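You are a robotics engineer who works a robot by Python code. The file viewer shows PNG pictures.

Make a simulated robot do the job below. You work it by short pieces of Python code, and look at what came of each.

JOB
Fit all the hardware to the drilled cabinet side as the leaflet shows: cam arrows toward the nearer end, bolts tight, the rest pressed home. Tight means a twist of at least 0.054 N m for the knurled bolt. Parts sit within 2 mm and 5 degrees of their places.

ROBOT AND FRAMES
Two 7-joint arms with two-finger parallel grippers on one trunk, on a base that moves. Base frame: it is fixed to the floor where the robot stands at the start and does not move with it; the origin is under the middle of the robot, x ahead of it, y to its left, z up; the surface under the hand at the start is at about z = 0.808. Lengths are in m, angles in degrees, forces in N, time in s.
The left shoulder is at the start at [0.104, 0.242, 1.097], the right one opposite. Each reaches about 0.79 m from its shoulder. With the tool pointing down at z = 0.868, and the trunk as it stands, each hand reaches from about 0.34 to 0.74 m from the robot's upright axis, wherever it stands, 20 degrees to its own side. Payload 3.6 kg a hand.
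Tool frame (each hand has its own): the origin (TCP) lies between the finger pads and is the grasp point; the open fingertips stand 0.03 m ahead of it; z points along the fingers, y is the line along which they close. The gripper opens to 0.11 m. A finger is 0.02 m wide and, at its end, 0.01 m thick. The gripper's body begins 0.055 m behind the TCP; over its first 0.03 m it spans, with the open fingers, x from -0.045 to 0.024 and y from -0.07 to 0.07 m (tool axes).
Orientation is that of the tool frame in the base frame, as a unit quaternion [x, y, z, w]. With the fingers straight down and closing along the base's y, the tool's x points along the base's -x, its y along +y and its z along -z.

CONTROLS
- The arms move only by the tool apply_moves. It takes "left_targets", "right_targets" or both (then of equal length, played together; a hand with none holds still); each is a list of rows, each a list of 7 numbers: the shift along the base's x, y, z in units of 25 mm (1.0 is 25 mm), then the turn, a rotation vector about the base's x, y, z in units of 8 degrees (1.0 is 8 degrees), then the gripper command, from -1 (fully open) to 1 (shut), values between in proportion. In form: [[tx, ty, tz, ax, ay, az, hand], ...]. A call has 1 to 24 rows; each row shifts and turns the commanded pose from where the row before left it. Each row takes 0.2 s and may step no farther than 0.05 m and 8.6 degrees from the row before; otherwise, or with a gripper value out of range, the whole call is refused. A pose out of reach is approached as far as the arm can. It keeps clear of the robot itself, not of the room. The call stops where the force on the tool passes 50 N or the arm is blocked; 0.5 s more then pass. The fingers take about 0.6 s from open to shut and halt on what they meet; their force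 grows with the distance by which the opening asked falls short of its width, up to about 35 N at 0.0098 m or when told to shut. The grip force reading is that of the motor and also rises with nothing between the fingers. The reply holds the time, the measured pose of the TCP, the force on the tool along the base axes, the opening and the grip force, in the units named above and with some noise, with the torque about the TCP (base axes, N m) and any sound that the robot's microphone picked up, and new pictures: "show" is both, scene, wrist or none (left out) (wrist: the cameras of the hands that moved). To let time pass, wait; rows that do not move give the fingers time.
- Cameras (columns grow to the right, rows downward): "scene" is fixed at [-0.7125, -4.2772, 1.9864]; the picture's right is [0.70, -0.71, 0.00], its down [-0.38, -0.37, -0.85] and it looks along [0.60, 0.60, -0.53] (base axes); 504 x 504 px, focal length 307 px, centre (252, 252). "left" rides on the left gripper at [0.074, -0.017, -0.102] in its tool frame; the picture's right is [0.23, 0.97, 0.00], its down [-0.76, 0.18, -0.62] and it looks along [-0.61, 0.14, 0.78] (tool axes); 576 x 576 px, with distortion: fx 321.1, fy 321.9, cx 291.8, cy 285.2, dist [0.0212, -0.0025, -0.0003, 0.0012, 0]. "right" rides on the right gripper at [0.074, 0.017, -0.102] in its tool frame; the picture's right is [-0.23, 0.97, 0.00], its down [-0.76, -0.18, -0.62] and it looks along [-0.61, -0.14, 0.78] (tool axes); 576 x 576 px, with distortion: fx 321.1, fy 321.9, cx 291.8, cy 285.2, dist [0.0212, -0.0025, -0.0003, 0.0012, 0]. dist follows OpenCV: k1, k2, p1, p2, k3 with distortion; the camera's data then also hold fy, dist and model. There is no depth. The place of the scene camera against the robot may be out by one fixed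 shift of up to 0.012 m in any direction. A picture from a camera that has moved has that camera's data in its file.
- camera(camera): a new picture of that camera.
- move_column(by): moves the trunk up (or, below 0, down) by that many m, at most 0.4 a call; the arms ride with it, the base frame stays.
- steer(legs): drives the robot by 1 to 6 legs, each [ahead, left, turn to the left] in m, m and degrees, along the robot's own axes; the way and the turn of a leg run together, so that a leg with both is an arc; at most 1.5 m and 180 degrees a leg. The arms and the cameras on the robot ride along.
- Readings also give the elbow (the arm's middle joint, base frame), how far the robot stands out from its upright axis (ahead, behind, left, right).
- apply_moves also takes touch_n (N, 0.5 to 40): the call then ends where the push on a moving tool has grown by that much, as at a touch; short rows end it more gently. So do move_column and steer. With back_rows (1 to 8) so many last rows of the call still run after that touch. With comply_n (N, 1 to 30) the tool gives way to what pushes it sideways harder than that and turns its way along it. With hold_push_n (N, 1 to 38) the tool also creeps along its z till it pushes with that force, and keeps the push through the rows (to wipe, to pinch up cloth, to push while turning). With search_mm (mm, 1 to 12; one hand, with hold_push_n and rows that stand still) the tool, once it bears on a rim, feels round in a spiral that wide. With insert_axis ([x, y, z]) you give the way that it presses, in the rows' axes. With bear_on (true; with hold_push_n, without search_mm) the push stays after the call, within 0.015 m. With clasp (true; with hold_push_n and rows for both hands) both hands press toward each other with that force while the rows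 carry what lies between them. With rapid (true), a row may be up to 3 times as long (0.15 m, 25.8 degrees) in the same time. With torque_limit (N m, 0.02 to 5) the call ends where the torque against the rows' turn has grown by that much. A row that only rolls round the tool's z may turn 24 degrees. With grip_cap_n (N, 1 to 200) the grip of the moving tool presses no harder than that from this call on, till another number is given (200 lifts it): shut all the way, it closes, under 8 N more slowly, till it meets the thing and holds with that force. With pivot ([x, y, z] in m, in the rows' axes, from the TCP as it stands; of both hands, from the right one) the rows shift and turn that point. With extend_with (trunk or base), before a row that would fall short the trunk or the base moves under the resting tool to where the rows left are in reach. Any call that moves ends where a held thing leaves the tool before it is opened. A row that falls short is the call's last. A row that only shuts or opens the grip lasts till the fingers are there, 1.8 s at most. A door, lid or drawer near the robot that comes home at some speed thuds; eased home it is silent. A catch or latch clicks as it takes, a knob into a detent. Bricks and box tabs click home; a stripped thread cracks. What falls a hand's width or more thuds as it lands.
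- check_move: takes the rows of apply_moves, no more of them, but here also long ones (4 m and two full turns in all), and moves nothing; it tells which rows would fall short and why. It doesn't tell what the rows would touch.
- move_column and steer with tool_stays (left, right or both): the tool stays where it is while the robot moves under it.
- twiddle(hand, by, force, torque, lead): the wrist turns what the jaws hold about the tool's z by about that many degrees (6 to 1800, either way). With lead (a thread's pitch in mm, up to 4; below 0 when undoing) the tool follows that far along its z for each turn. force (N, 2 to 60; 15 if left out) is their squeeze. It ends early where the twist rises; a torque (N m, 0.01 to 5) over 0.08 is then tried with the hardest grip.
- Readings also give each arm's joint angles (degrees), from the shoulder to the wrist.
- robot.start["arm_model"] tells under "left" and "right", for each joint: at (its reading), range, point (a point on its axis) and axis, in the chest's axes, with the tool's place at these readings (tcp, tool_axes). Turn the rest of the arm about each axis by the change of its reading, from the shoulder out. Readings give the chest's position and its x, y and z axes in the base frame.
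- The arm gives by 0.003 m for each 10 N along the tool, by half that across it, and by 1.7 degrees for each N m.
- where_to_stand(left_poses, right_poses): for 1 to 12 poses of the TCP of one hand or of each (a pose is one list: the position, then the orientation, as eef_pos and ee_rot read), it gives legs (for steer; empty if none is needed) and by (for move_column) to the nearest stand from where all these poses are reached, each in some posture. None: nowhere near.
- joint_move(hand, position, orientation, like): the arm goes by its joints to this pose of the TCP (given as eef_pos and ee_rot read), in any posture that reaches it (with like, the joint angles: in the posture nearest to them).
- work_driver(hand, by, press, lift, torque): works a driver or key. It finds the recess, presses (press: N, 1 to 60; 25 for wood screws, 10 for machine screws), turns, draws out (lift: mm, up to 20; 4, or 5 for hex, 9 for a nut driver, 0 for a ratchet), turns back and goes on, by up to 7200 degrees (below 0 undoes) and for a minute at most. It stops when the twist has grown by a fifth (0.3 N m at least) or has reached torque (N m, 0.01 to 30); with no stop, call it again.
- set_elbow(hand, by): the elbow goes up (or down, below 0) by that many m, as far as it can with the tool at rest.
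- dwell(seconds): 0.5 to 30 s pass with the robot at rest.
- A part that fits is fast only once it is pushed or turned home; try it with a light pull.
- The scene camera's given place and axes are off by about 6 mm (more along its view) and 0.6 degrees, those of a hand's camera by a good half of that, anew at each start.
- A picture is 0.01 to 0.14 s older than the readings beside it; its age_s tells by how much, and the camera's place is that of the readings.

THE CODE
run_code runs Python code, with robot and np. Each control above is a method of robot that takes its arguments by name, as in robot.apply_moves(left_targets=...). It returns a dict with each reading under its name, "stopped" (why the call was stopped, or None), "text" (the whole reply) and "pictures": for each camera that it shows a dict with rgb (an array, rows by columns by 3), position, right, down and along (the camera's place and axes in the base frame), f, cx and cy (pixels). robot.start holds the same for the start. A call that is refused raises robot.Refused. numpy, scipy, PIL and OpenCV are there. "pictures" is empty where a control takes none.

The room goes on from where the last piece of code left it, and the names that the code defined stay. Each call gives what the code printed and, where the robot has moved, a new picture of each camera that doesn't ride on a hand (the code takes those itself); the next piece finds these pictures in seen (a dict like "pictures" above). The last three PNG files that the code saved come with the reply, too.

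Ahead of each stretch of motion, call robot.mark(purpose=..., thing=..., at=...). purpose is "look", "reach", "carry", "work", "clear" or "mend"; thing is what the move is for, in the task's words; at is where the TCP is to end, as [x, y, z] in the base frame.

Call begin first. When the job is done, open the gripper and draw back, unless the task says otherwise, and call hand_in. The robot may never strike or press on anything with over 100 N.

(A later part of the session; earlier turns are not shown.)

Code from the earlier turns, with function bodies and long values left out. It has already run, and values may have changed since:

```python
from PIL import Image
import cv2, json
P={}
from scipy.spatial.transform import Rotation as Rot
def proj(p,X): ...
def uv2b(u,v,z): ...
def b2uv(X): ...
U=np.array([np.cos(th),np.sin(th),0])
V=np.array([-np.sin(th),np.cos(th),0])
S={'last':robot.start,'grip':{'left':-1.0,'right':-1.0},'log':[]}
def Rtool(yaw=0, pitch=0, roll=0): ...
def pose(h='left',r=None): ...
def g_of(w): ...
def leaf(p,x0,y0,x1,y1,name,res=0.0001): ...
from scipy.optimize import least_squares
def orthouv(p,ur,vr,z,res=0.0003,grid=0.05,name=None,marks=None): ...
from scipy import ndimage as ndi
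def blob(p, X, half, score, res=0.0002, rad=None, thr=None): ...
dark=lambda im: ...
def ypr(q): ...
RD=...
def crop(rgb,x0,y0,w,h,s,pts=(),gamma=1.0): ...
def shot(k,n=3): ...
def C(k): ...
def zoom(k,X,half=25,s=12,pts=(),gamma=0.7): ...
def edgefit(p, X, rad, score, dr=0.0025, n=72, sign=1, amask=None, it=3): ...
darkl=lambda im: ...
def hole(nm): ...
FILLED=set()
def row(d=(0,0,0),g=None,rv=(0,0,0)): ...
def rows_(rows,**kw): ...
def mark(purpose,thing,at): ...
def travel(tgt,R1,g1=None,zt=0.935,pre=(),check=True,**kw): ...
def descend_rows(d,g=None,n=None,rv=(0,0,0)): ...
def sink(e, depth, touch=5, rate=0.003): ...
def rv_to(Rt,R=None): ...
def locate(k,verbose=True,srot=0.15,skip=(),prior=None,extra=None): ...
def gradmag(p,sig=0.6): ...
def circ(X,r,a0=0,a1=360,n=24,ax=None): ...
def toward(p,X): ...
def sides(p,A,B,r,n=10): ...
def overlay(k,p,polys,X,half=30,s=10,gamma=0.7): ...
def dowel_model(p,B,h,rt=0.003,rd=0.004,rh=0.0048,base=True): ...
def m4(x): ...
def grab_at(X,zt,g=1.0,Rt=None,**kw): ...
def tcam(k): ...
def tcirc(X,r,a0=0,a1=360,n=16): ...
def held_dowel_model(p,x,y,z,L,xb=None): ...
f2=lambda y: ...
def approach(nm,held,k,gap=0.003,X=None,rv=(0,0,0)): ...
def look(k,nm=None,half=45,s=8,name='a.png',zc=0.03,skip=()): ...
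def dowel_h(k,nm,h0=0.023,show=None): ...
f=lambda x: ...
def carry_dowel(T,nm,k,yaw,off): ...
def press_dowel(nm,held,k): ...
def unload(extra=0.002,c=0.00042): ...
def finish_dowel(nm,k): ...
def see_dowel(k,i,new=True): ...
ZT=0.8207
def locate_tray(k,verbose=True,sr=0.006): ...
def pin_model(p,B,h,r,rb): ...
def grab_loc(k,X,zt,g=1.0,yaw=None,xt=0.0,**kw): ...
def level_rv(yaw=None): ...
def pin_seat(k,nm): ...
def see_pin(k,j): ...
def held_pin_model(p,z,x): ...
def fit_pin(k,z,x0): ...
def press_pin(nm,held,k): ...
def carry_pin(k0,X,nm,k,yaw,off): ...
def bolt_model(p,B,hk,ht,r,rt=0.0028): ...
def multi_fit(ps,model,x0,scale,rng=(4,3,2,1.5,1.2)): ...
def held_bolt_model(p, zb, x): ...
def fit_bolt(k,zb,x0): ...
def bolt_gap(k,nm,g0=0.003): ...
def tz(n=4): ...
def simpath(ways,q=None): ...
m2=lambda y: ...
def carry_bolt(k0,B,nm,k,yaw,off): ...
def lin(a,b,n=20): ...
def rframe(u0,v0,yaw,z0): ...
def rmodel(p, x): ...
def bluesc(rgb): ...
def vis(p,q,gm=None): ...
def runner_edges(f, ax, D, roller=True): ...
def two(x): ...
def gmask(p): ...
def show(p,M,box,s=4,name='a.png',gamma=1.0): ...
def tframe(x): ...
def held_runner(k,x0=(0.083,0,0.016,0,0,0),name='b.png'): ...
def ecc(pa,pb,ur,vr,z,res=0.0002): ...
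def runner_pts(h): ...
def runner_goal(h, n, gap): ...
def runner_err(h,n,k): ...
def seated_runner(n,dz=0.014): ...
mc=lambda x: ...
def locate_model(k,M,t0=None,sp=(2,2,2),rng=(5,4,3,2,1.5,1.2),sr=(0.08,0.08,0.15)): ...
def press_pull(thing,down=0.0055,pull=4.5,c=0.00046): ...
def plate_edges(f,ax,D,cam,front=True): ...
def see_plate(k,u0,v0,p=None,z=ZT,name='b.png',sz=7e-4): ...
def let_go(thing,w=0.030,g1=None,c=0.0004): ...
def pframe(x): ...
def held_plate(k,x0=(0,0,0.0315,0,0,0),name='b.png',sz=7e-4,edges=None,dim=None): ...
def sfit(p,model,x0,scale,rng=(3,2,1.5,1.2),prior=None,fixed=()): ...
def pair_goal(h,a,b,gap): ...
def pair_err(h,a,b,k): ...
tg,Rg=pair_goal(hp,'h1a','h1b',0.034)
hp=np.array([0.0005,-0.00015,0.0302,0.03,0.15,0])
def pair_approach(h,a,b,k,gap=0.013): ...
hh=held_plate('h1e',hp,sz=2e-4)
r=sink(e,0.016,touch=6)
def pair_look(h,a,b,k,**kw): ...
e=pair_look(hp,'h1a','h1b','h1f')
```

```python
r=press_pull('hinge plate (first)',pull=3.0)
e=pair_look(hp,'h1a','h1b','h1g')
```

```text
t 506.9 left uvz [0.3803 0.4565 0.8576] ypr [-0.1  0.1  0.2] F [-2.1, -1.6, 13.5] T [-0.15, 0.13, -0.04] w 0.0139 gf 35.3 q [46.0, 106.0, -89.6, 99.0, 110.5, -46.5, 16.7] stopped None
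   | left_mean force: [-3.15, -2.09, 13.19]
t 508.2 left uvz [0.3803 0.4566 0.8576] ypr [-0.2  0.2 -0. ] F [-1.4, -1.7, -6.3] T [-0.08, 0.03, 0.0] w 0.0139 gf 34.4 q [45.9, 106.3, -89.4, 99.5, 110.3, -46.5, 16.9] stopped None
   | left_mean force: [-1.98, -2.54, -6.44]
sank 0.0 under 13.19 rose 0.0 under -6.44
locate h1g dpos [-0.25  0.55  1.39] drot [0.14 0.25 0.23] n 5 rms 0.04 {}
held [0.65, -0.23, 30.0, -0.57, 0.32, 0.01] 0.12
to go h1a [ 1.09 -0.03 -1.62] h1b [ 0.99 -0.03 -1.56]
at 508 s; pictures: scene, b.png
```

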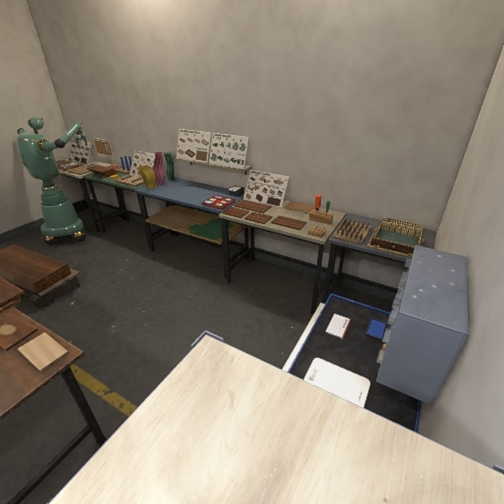

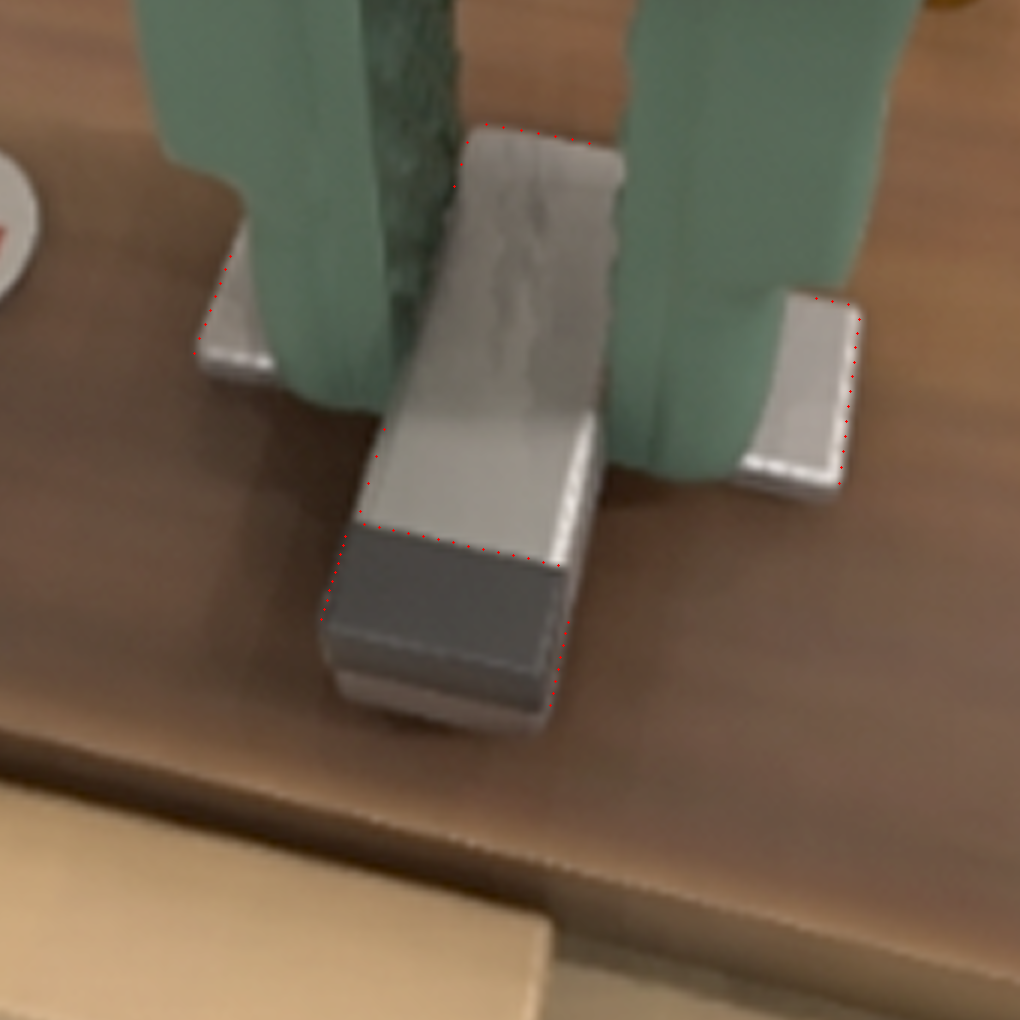

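```python
POFF=np.array([-0.0012,0.00005,0.0018,0,0,0])
let_go('hinge plate (first)',w=0.028)
tgt=uv2b(0.596,-0.0752,0.882); mark('reach','hinge plate (second)',tgt)
r=travel(tgt,Rtool(-0.2),g_of(0.032),zt=0.925); print(r['left_elbow'])
shot('h2a'); xp2=see_plate('h2a',0.5968,-0.0748,z=ZT+0.0018,sz=2e-4)
Image.fromarray(P['h2a']['rgb'].astype(np.uint8)[::-1,::-1]).resize((1152,1152),Image.LANCZOS).save('a.png')
p=C('h2a')
for v_ in (-0.059,-0.091):
    c0,rb,*_=blob(p,uv2b(0.532,v_,ZT),0.010,dark,rad=0.0045); c,rr_,e=edgefit(p,c0,rb,darkl,dr=0.0012); print('tray hole',np.round(b2uv(c),4),round(rr_,4),round(e,2))
```

```text
t 509.8 left uvz [0.3806 0.4562 0.8797] ypr [-0.2  0.2  0.1] F [-0.3, -0.2, 0.7] T [-0.01, 0.01, 0.0] w 0.0279 gf 0.1 q [46.1, 108.9, -87.1, 101.3, 112.1, -49.6, 17.1] stopped None
t 513.9 left uvz [ 0.5952 -0.0772  0.8811] ypr [-0.2 -0.2  0.1] F [0.3, 0.0, 0.0] T [0.02, -0.02, 0.01] w 0.0317 gf 0.1 q [67.2, 22.2, -67.2, 70.6, 96.7, -110.1, 93.7] stopped None
[0.3658, 0.2623, 1.0839]
plate [0.5962, -0.0759, -0.6447, 0.8223] 0.09
tray hole [ 0.5324 -0.0596  0.8207] 0.0045 0.03
tray hole [ 0.5323 -0.0914  0.8207] 0.0045 0.03
at 514 s; pictures: scene, b.png, a.png
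```

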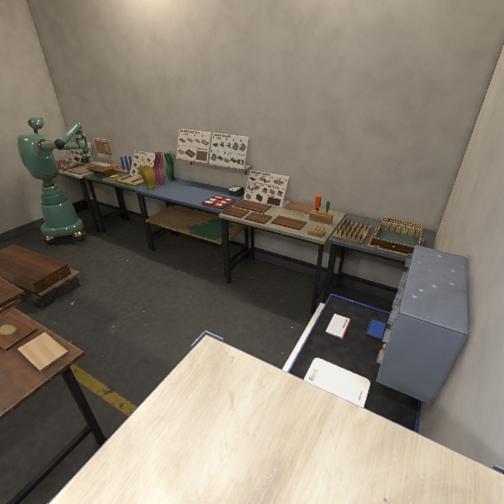

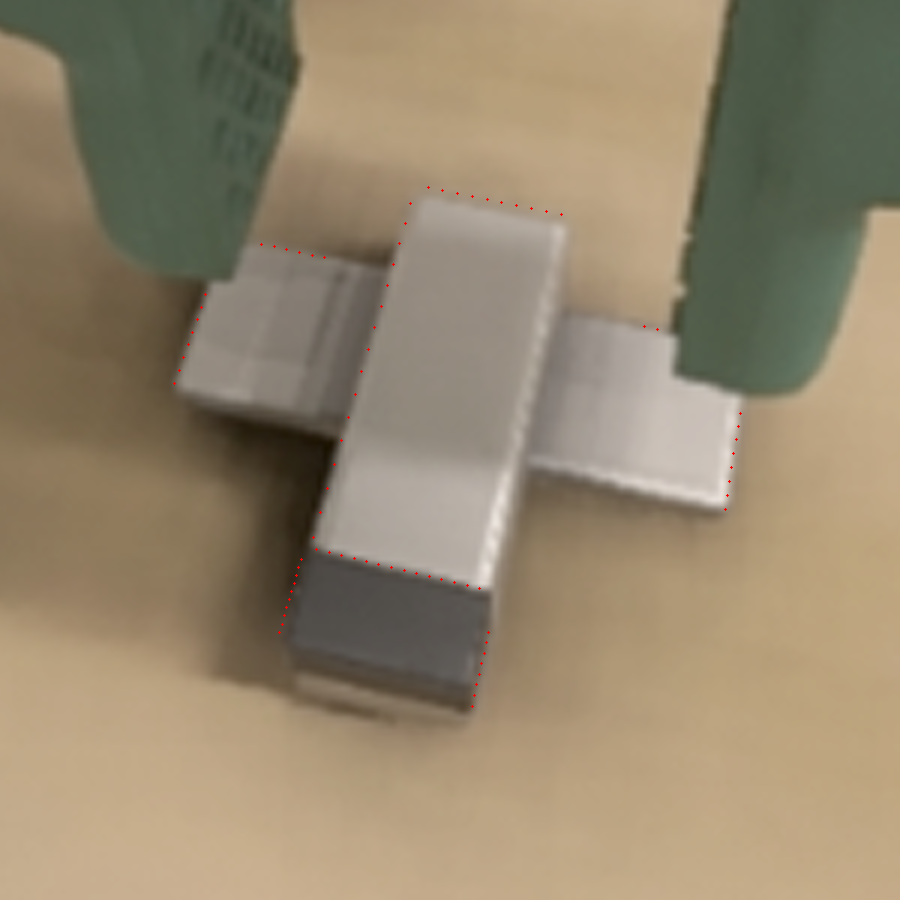

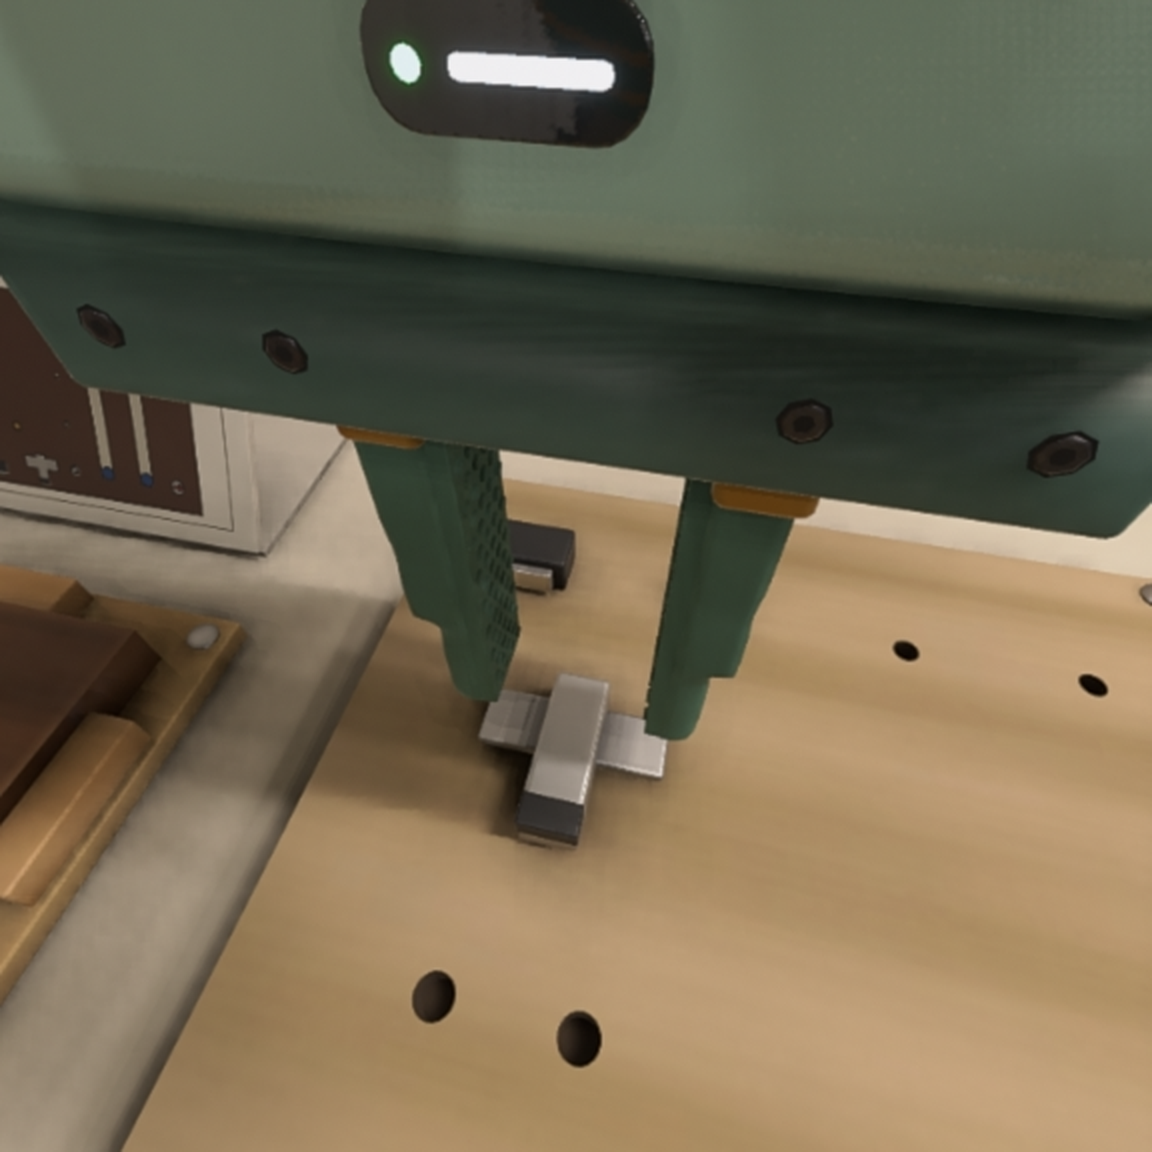

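```python
Xg=uv2b(0.5973,-0.0757,ZT); mark('reach','hinge plate (second)',Xg+[0,0,0.032])
r=grab_at(Xg,0.032,Rt=Rtool(-0.25)); assert 0.013<r['left_width']<0.0155
shot('h2b'); hq=held_plate('h2b',(0.0005,0,0.0305,0,0,0),sz=4e-4,name='c.png'); hp2=hq+POFF; hp2[3:]=0
tg,Rg=pair_goal(hp2,'h2a','h2b',0.034)
mark('carry','hinge plate (second)',pair_goal(hp2,'h2a','h2b',0)[0])
r=travel(tg-U*0.001-V*0.002,Rtool(-0.2),zt=0.93,pre=[row((0,0,z_)) for z_ in (0.003,0.005,0.008)]); print(r['left_elbow'])
shot('h2d'); S['k']='h2d'; Image.fromarray(P['h2d']['rgb'].astype(np.uint8)[::-1,::-1]).resize((1152,1152),Image.LANCZOS).save('a.png')
FILLED.update(['h2a','h2b']); t,R=locate('h2d'); print(P['h2d']['det'].keys()); hh=held_plate('h2d',hq,sz=2e-4); pair_err(hp2,'h2a','h2b','h2d');
```

```text
t 515.4 left uvz [ 0.5974 -0.0754  0.853 ] ypr [-0.4  0.2 -0.3] F [0.3, -0.4, 1.9] T [0.02, -0.03, 0.0] w 0.0137 gf 35.4 q [64.7, 21.2, -67.0, 67.4, 92.0, -105.2, 89.1] stopped None
   | left_mean force: [0.16, -0.34, 0.13]
held [1.47, -0.19, 30.69, -0.09, 0.16, 0.04] 0.1
t 519.5 left uvz [0.38   0.3052 0.8942] ypr [0.  0.3 0.2] F [0.5, 0.2, 0.4] T [0.02, -0.01, 0.0] w 0.0137 gf 34.8 q [39.4, 105.2, -72.9, 126.9, 91.2, -59.9, 61.0] stopped None
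[0.0801, 0.48, 1.2674]
locate h2d dpos [ 1.97  2.66 -0.4 ] drot [0.04 0.04 0.16] n 4 rms 0.05 {}
dict_keys(['ka', 'kb', 'pN1', 'pN3'])
held [1.56, -0.26, 30.49, 0.06, 0.23, 0.09] 0.19
to go h2a [ -1.07  -0.82 -34.17] h2b [ -1.28  -0.82 -34.04]
at 519 s; pictures: scene, c.png, a.png, b.png
```

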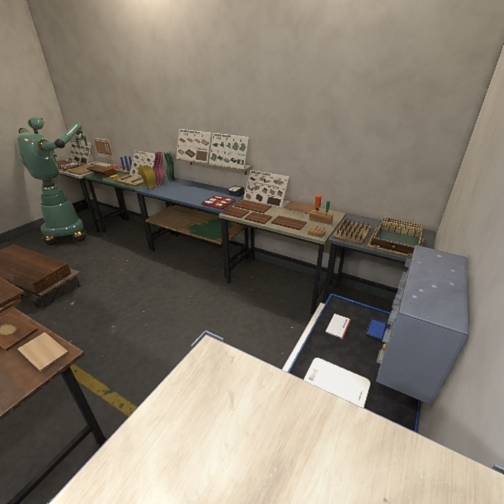

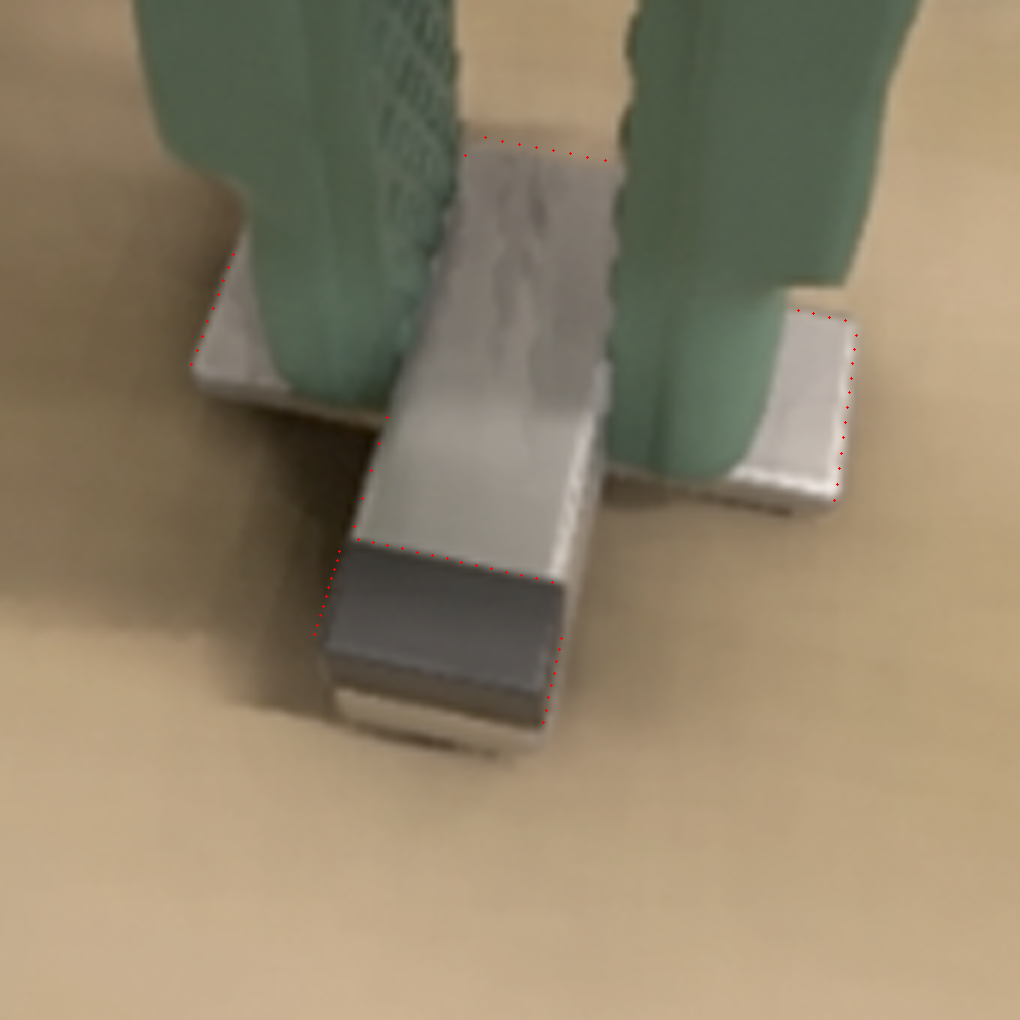

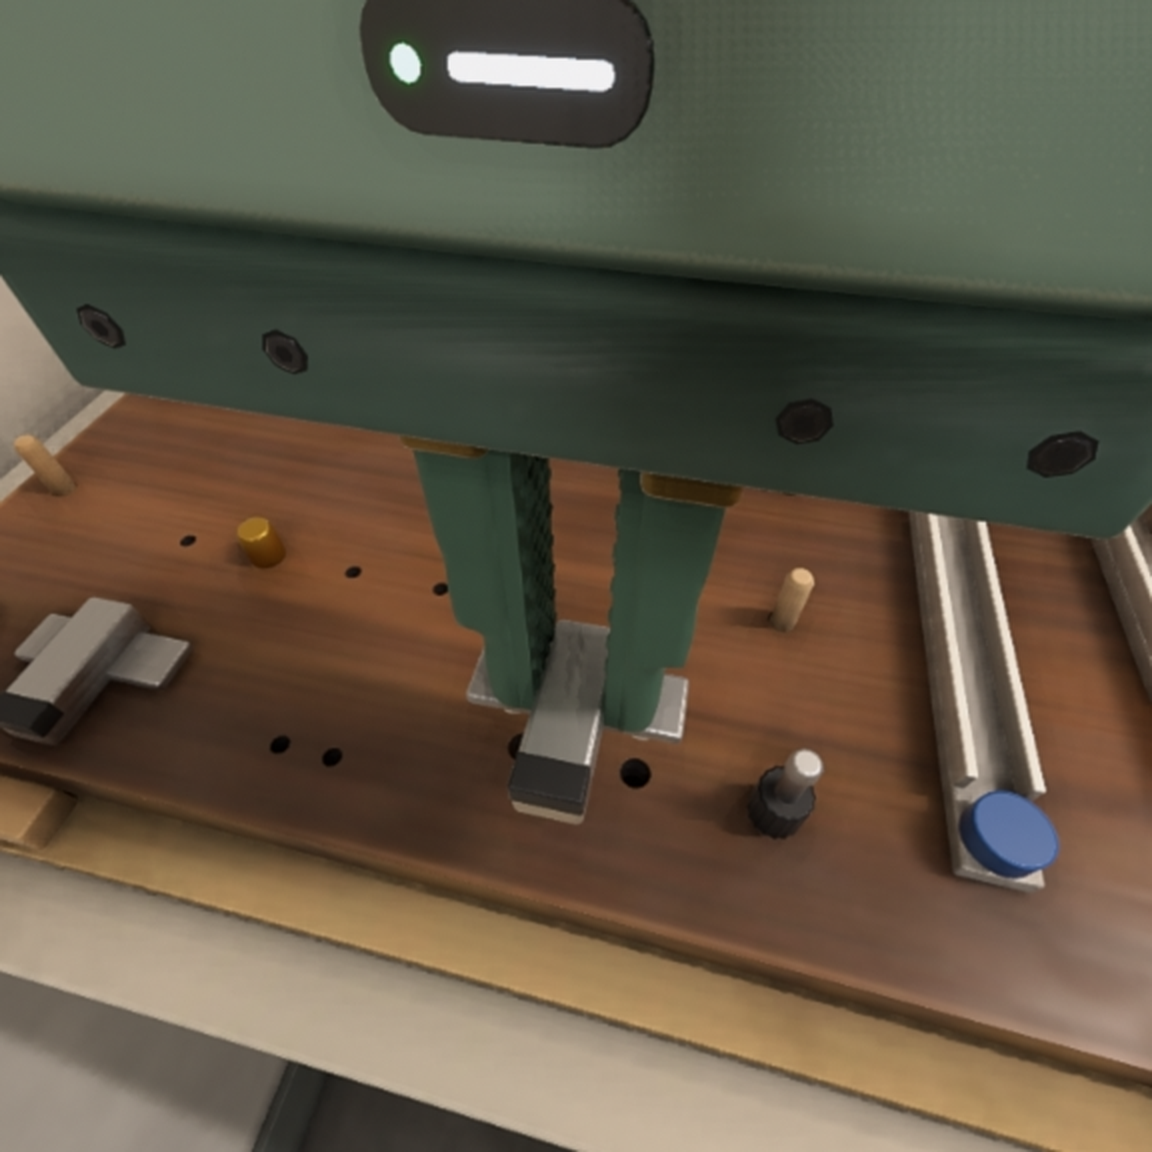

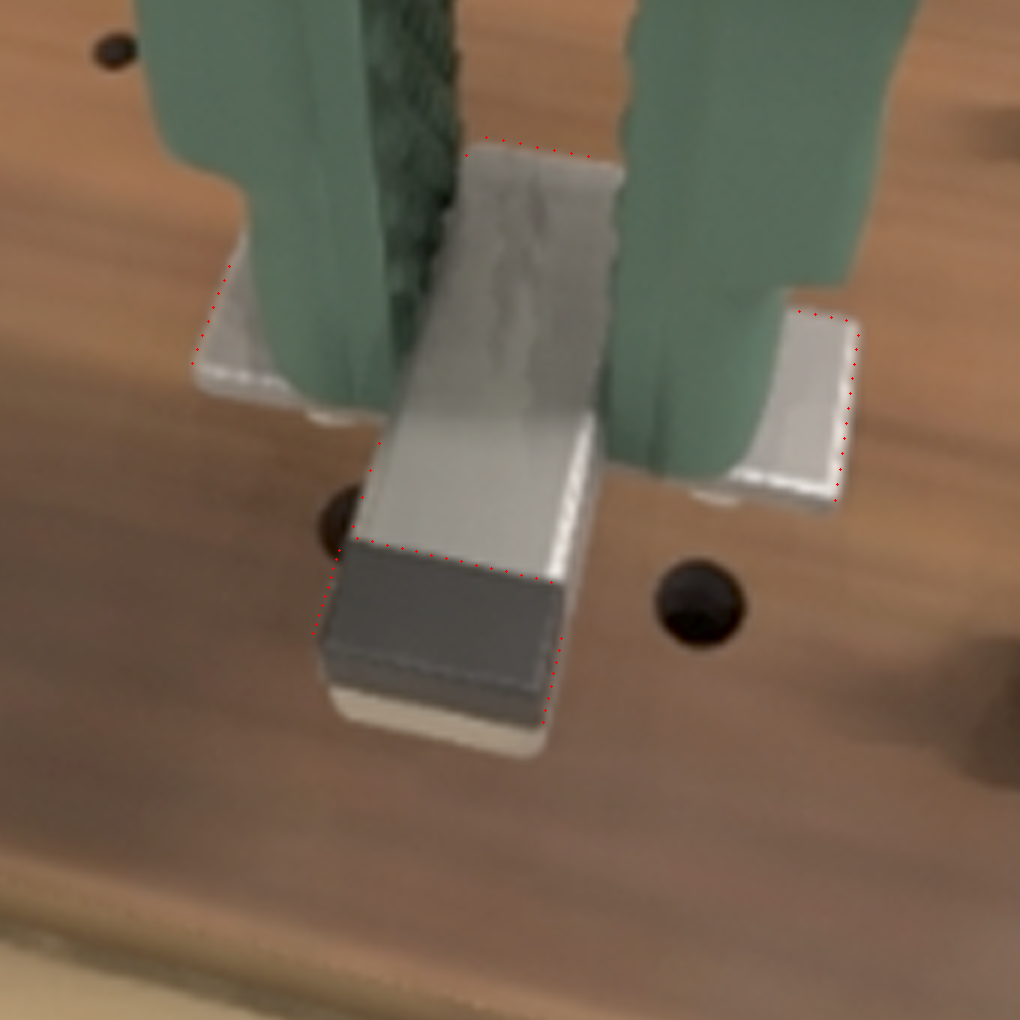

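```python
hp2=np.array([0.00036,-0.00018,0.0323,0,0.1,0])
e=pair_approach(hp2,'h2a','h2b','h2e')
assert np.linalg.norm(e[:2])<0.002
r=sink(e,-e[2]+0.0035,touch=6)
k0=S['k']; shot('h2f'); S['k']='h2f'; locate('h2f',prior=P[k0]['loc'][0]+RD['h2f'][0]-RD[k0][0]); held_plate('h2f',hq,sz=2e-4); e=pair_err(hp2,'h2a','h2b','h2f')
```

```text
t 520.5 left uvz [0.3794 0.3058 0.8724] ypr [-0.4 -0.  -0.2] F [-0.8, 0.7, -0.1] T [-0.03, -0.03, -0.02] w 0.0137 gf 35.1 q [38.1, 102.4, -74.8, 124.6, 87.9, -57.1, 60.7] stopped None
locate h2e dpos [1.02 1.05 0.14] drot [0.02 0.07 0.24] n 4 rms 0.06 {}
['ka', 'kb', 'pN1', 'pN3']
to go h2a [  0.59   0.42 -12.99] h2b [  0.6    0.42 -13.1 ]
t 522.5 left uvz [0.38   0.3056 0.8585] ypr [-0.4  0.1 -0. ] F [-1.6, -1.7, 0.1] T [0.17, -0.11, 0.02] w 0.0137 gf 34.6 q [37.2, 100.6, -75.6, 123.1, 85.3, -55.9, 61.6] stopped stopped in row 7 (left hand): the force on the tool changed by as much as was asked; the commanded pose now lies on the row's line, as far along as the tool got
   | heard: snap | stopped in row 7 (left hand): the force on the tool changed by as much as was asked; the commanded pose now lies on the row's line, as far along as the tool got
locate h2f dpos [1.09 1.64 0.64] drot [0.02 0.03 0.23] n 4 rms 0.03 {}
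held [1.69, -0.22, 30.45, -0.36, 0.26, 0.04] 0.1
to go h2a [-0.13 -0.04  0.36] h2b [-0.13 -0.04  0.36]
at 522 s; pictures: scene, b.png
```

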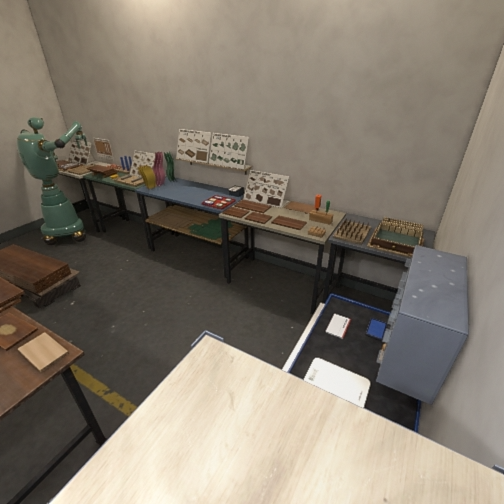

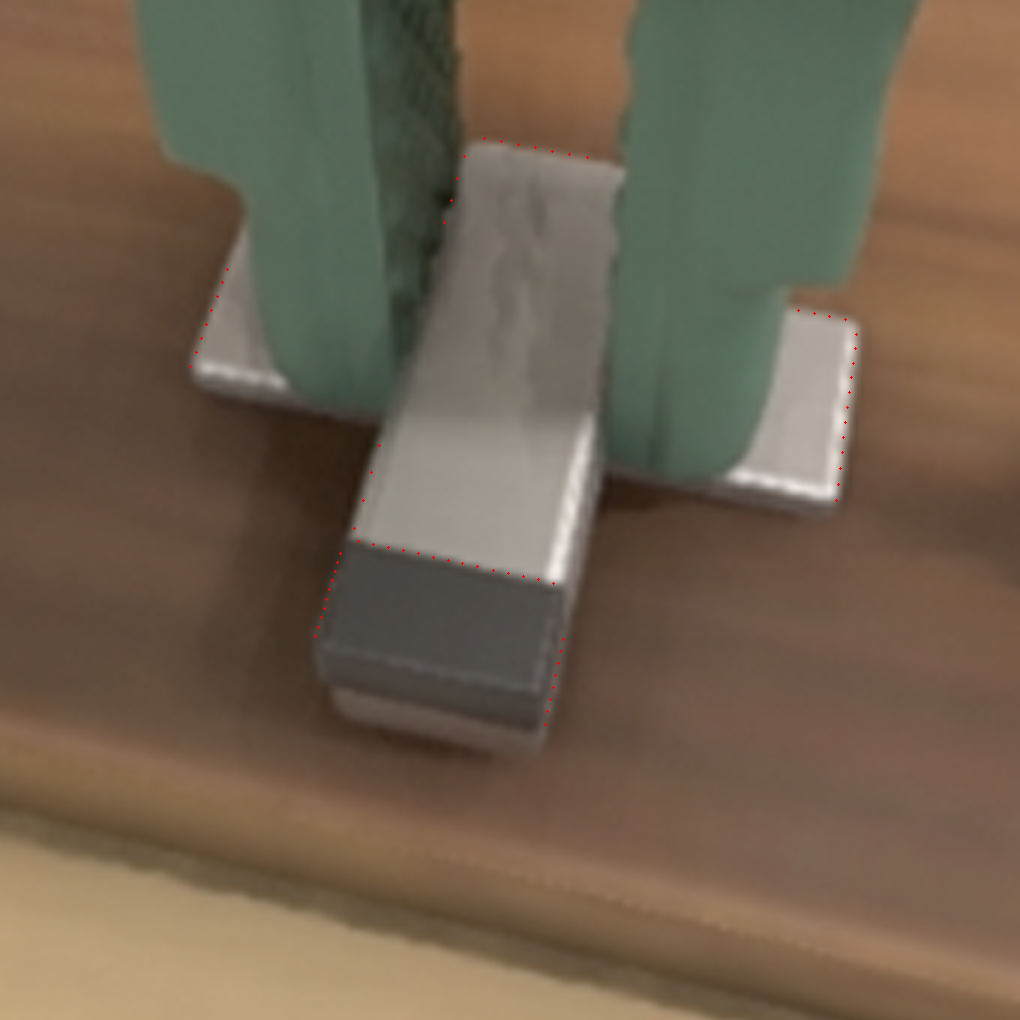

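```python
r=press_pull('hinge plate (second)',pull=3.0)
ims=[]
for k in ('c4a','T1','r1a','r2a','r1c','c3a'):
    p=C(k); c=np.clip(proj(p,uv2b(0.65,-0.05,ZT+0.006))[0].astype(int),48,528); ims.append(crop(P[k]['rgb'],c[0]-48,c[1]-48,96,96,5,gamma=0.6)[::-1,::-1])
Image.fromarray(np.vstack([np.hstack(ims[:3]),np.hstack(ims[3:])])).save('a.png')
ims=[orthouv(C(k),(0.63,0.68),(-0.125,-0.025),ZT+0.012,res=0.00015,grid=0.01) for k in ('c4a','T1','r1a','r2a')]
Image.fromarray(np.vstack([np.hstack(ims[:2]),np.hstack(ims[2:])])).save('b.png')
for k in ('L1','L2','L3'): print(k,np.round(b2uv(P[k]['position']),3))
Image.fromarray(leaf(P['L2'],0,0,1400,1000,None,res=0.0003)).save('c.png')
```

```text
t 523.7 left uvz [0.38   0.3056 0.8585] ypr [-0.4  0.1 -0. ] F [-2.3, -0.5, 12.5] T [0.08, 0.01, 0.05] w 0.0137 gf 35.2 q [37.2, 100.5, -75.6, 122.9, 85.4, -55.9, 61.4] stopped None
   | left_mean force: [-2.43, -0.38, 12.01]
t 525.0 left uvz [0.38   0.3057 0.8585] ypr [-0.4 -0.  -0.1] F [-1.1, -2.8, -7.3] T [0.07, -0.07, 0.02] w 0.0137 gf 34.8 q [37.1, 100.7, -75.5, 123.2, 85.4, -55.8, 61.6] stopped None
   | left_mean force: [-1.05, -1.69, -8.12]
sank 0.0 under 12.01 rose 0.0 under -8.12
L1 [0.516 0.248 1.06 ]
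L2 [0.544 0.25  1.097]
L3 [ 0.547 -0.031  1.061]
at 525 s; pictures: scene, a.png, b.png, c.png
```

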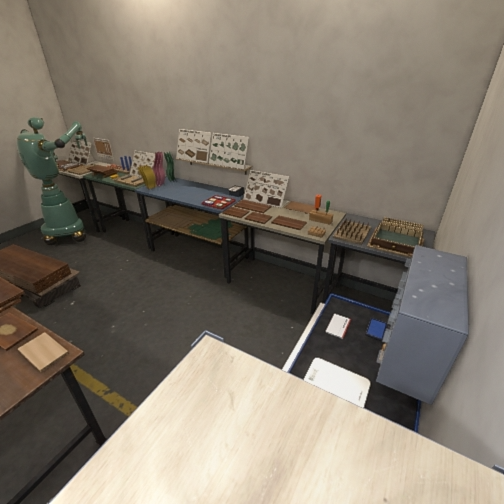

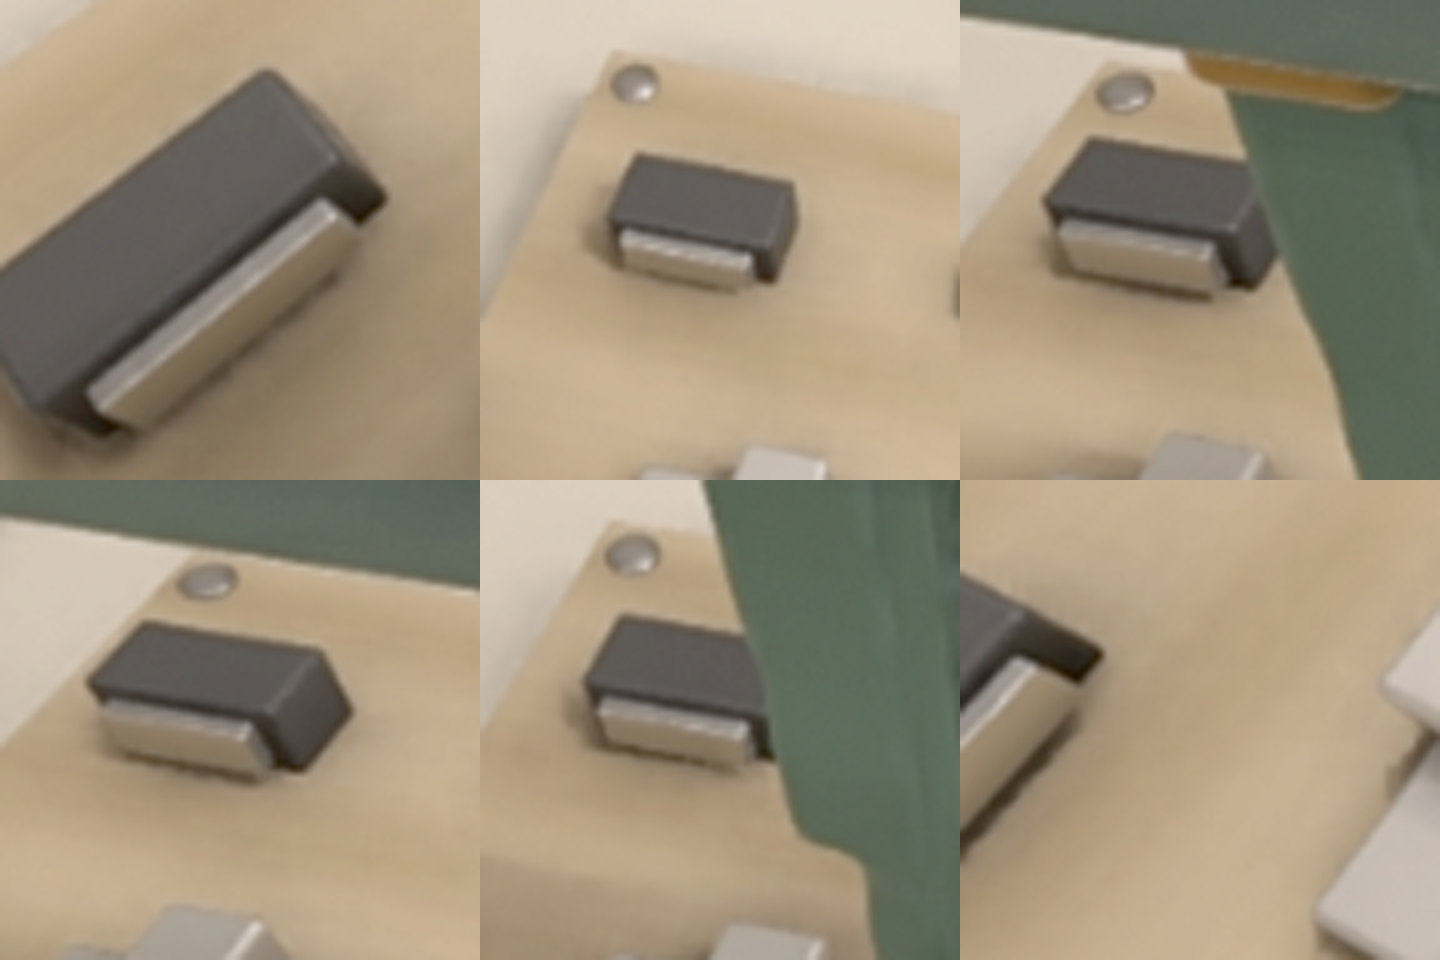

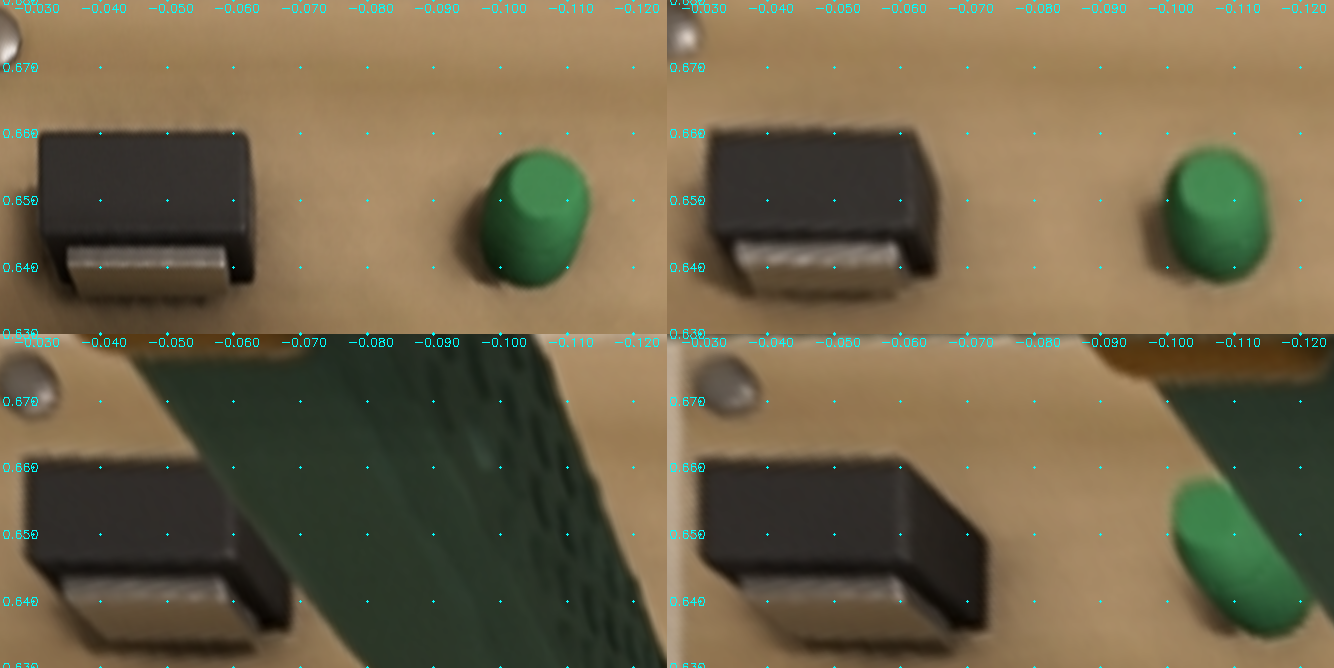

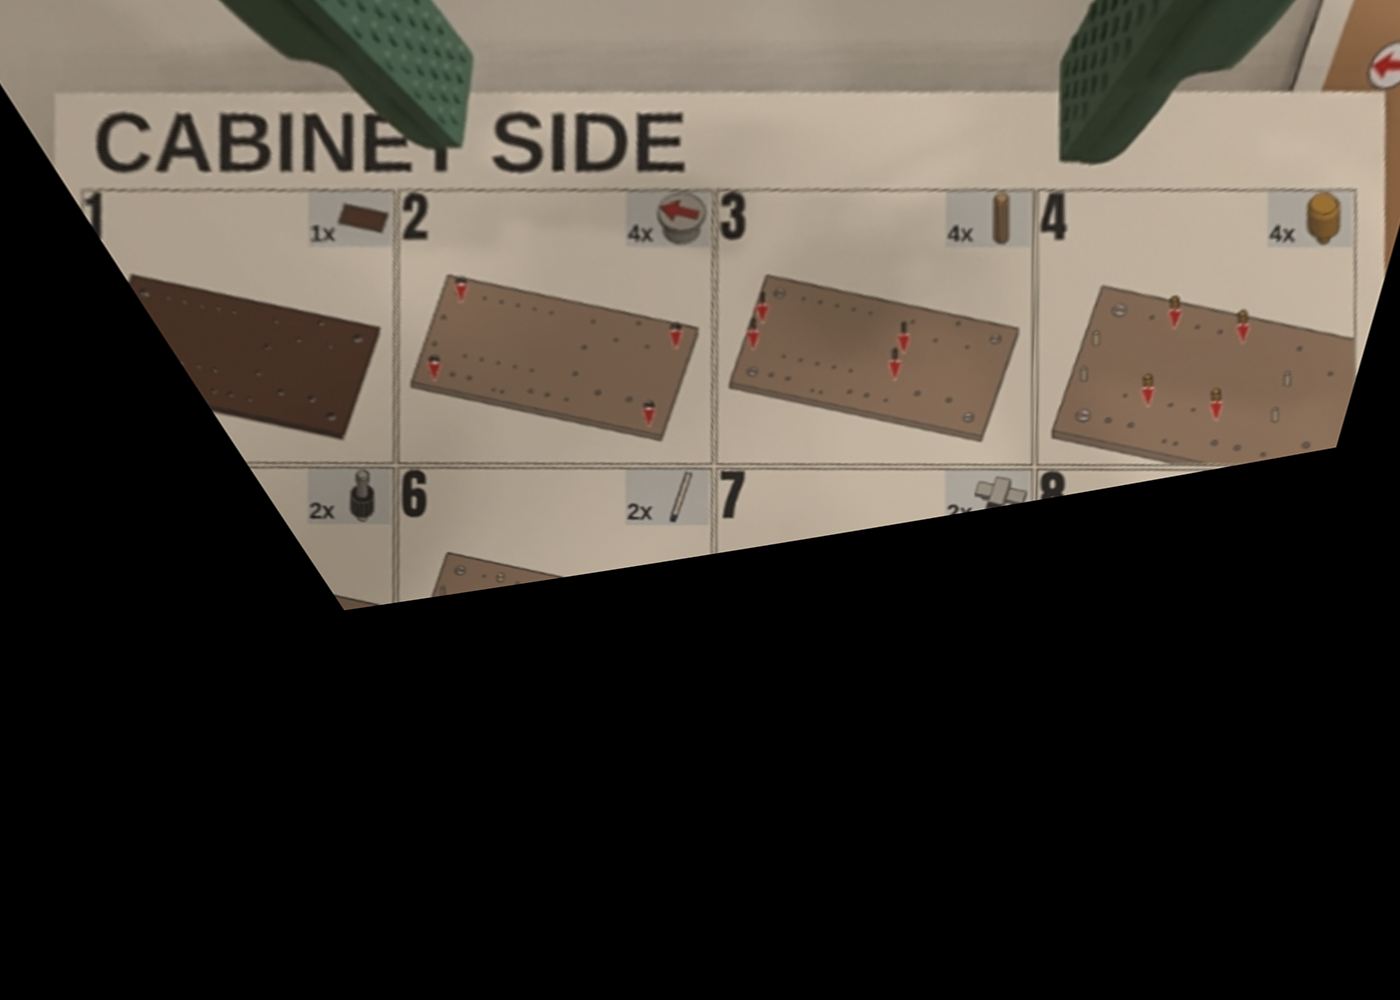

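```python
t,R=pose(); tgt=uv2b(0.651,-0.0462,0.882)
ck=robot.check_move(left_targets=[row((0,0,0.07)),row(uv2b(0.5,0.14,0.93)-t-[0,0,0.07]),row(tgt-uv2b(0.5,0.14,0.93)),row(U*0.002+[0,0,-0.033])]); print(ck['text']); assert ck['text'].startswith('every')
let_go('hinge plate (second)',w=0.028)
mark('reach','magnetic catch',tgt)
r=travel(tgt,Rtool(-0.2),g_of(0.046),zt=0.925); print(r['left_elbow'])
shot('k1a'); Image.fromarray(P['k1a']['rgb'].astype(np.uint8)[::-1,::-1]).resize((1152,1152),Image.LANCZOS).save('a.png')
Image.fromarray(zoom('k1a',uv2b(0.652,-0.0465,ZT+0.007),55,9,gamma=0.55)).save('b.png')
```

```text
every row is in reach
t 526.7 left uvz [0.3802 0.3057 0.8775] ypr [-0.4 -0.  -0.1] F [-0.3, 0.1, 0.6] T [0.01, -0.02, 0.0] w 0.0276 gf 0.1 q [37.7, 103.2, -73.6, 125.2, 88.7, -57.6, 60.6] stopped None
t 530.1 left uvz [ 0.65   -0.0458  0.8828] ypr [-0.7  0.1  0.1] F [0.5, 0.0, -0.6] T [0.02, 0.03, 0.01] w 0.0458 gf 0.0 q [69.5, 19.5, -61.9, 55.2, 93.3, -108.2, 79.0] stopped None
[0.3743, 0.2488, 1.0935]
at 530 s; pictures: scene, a.png, b.png
```

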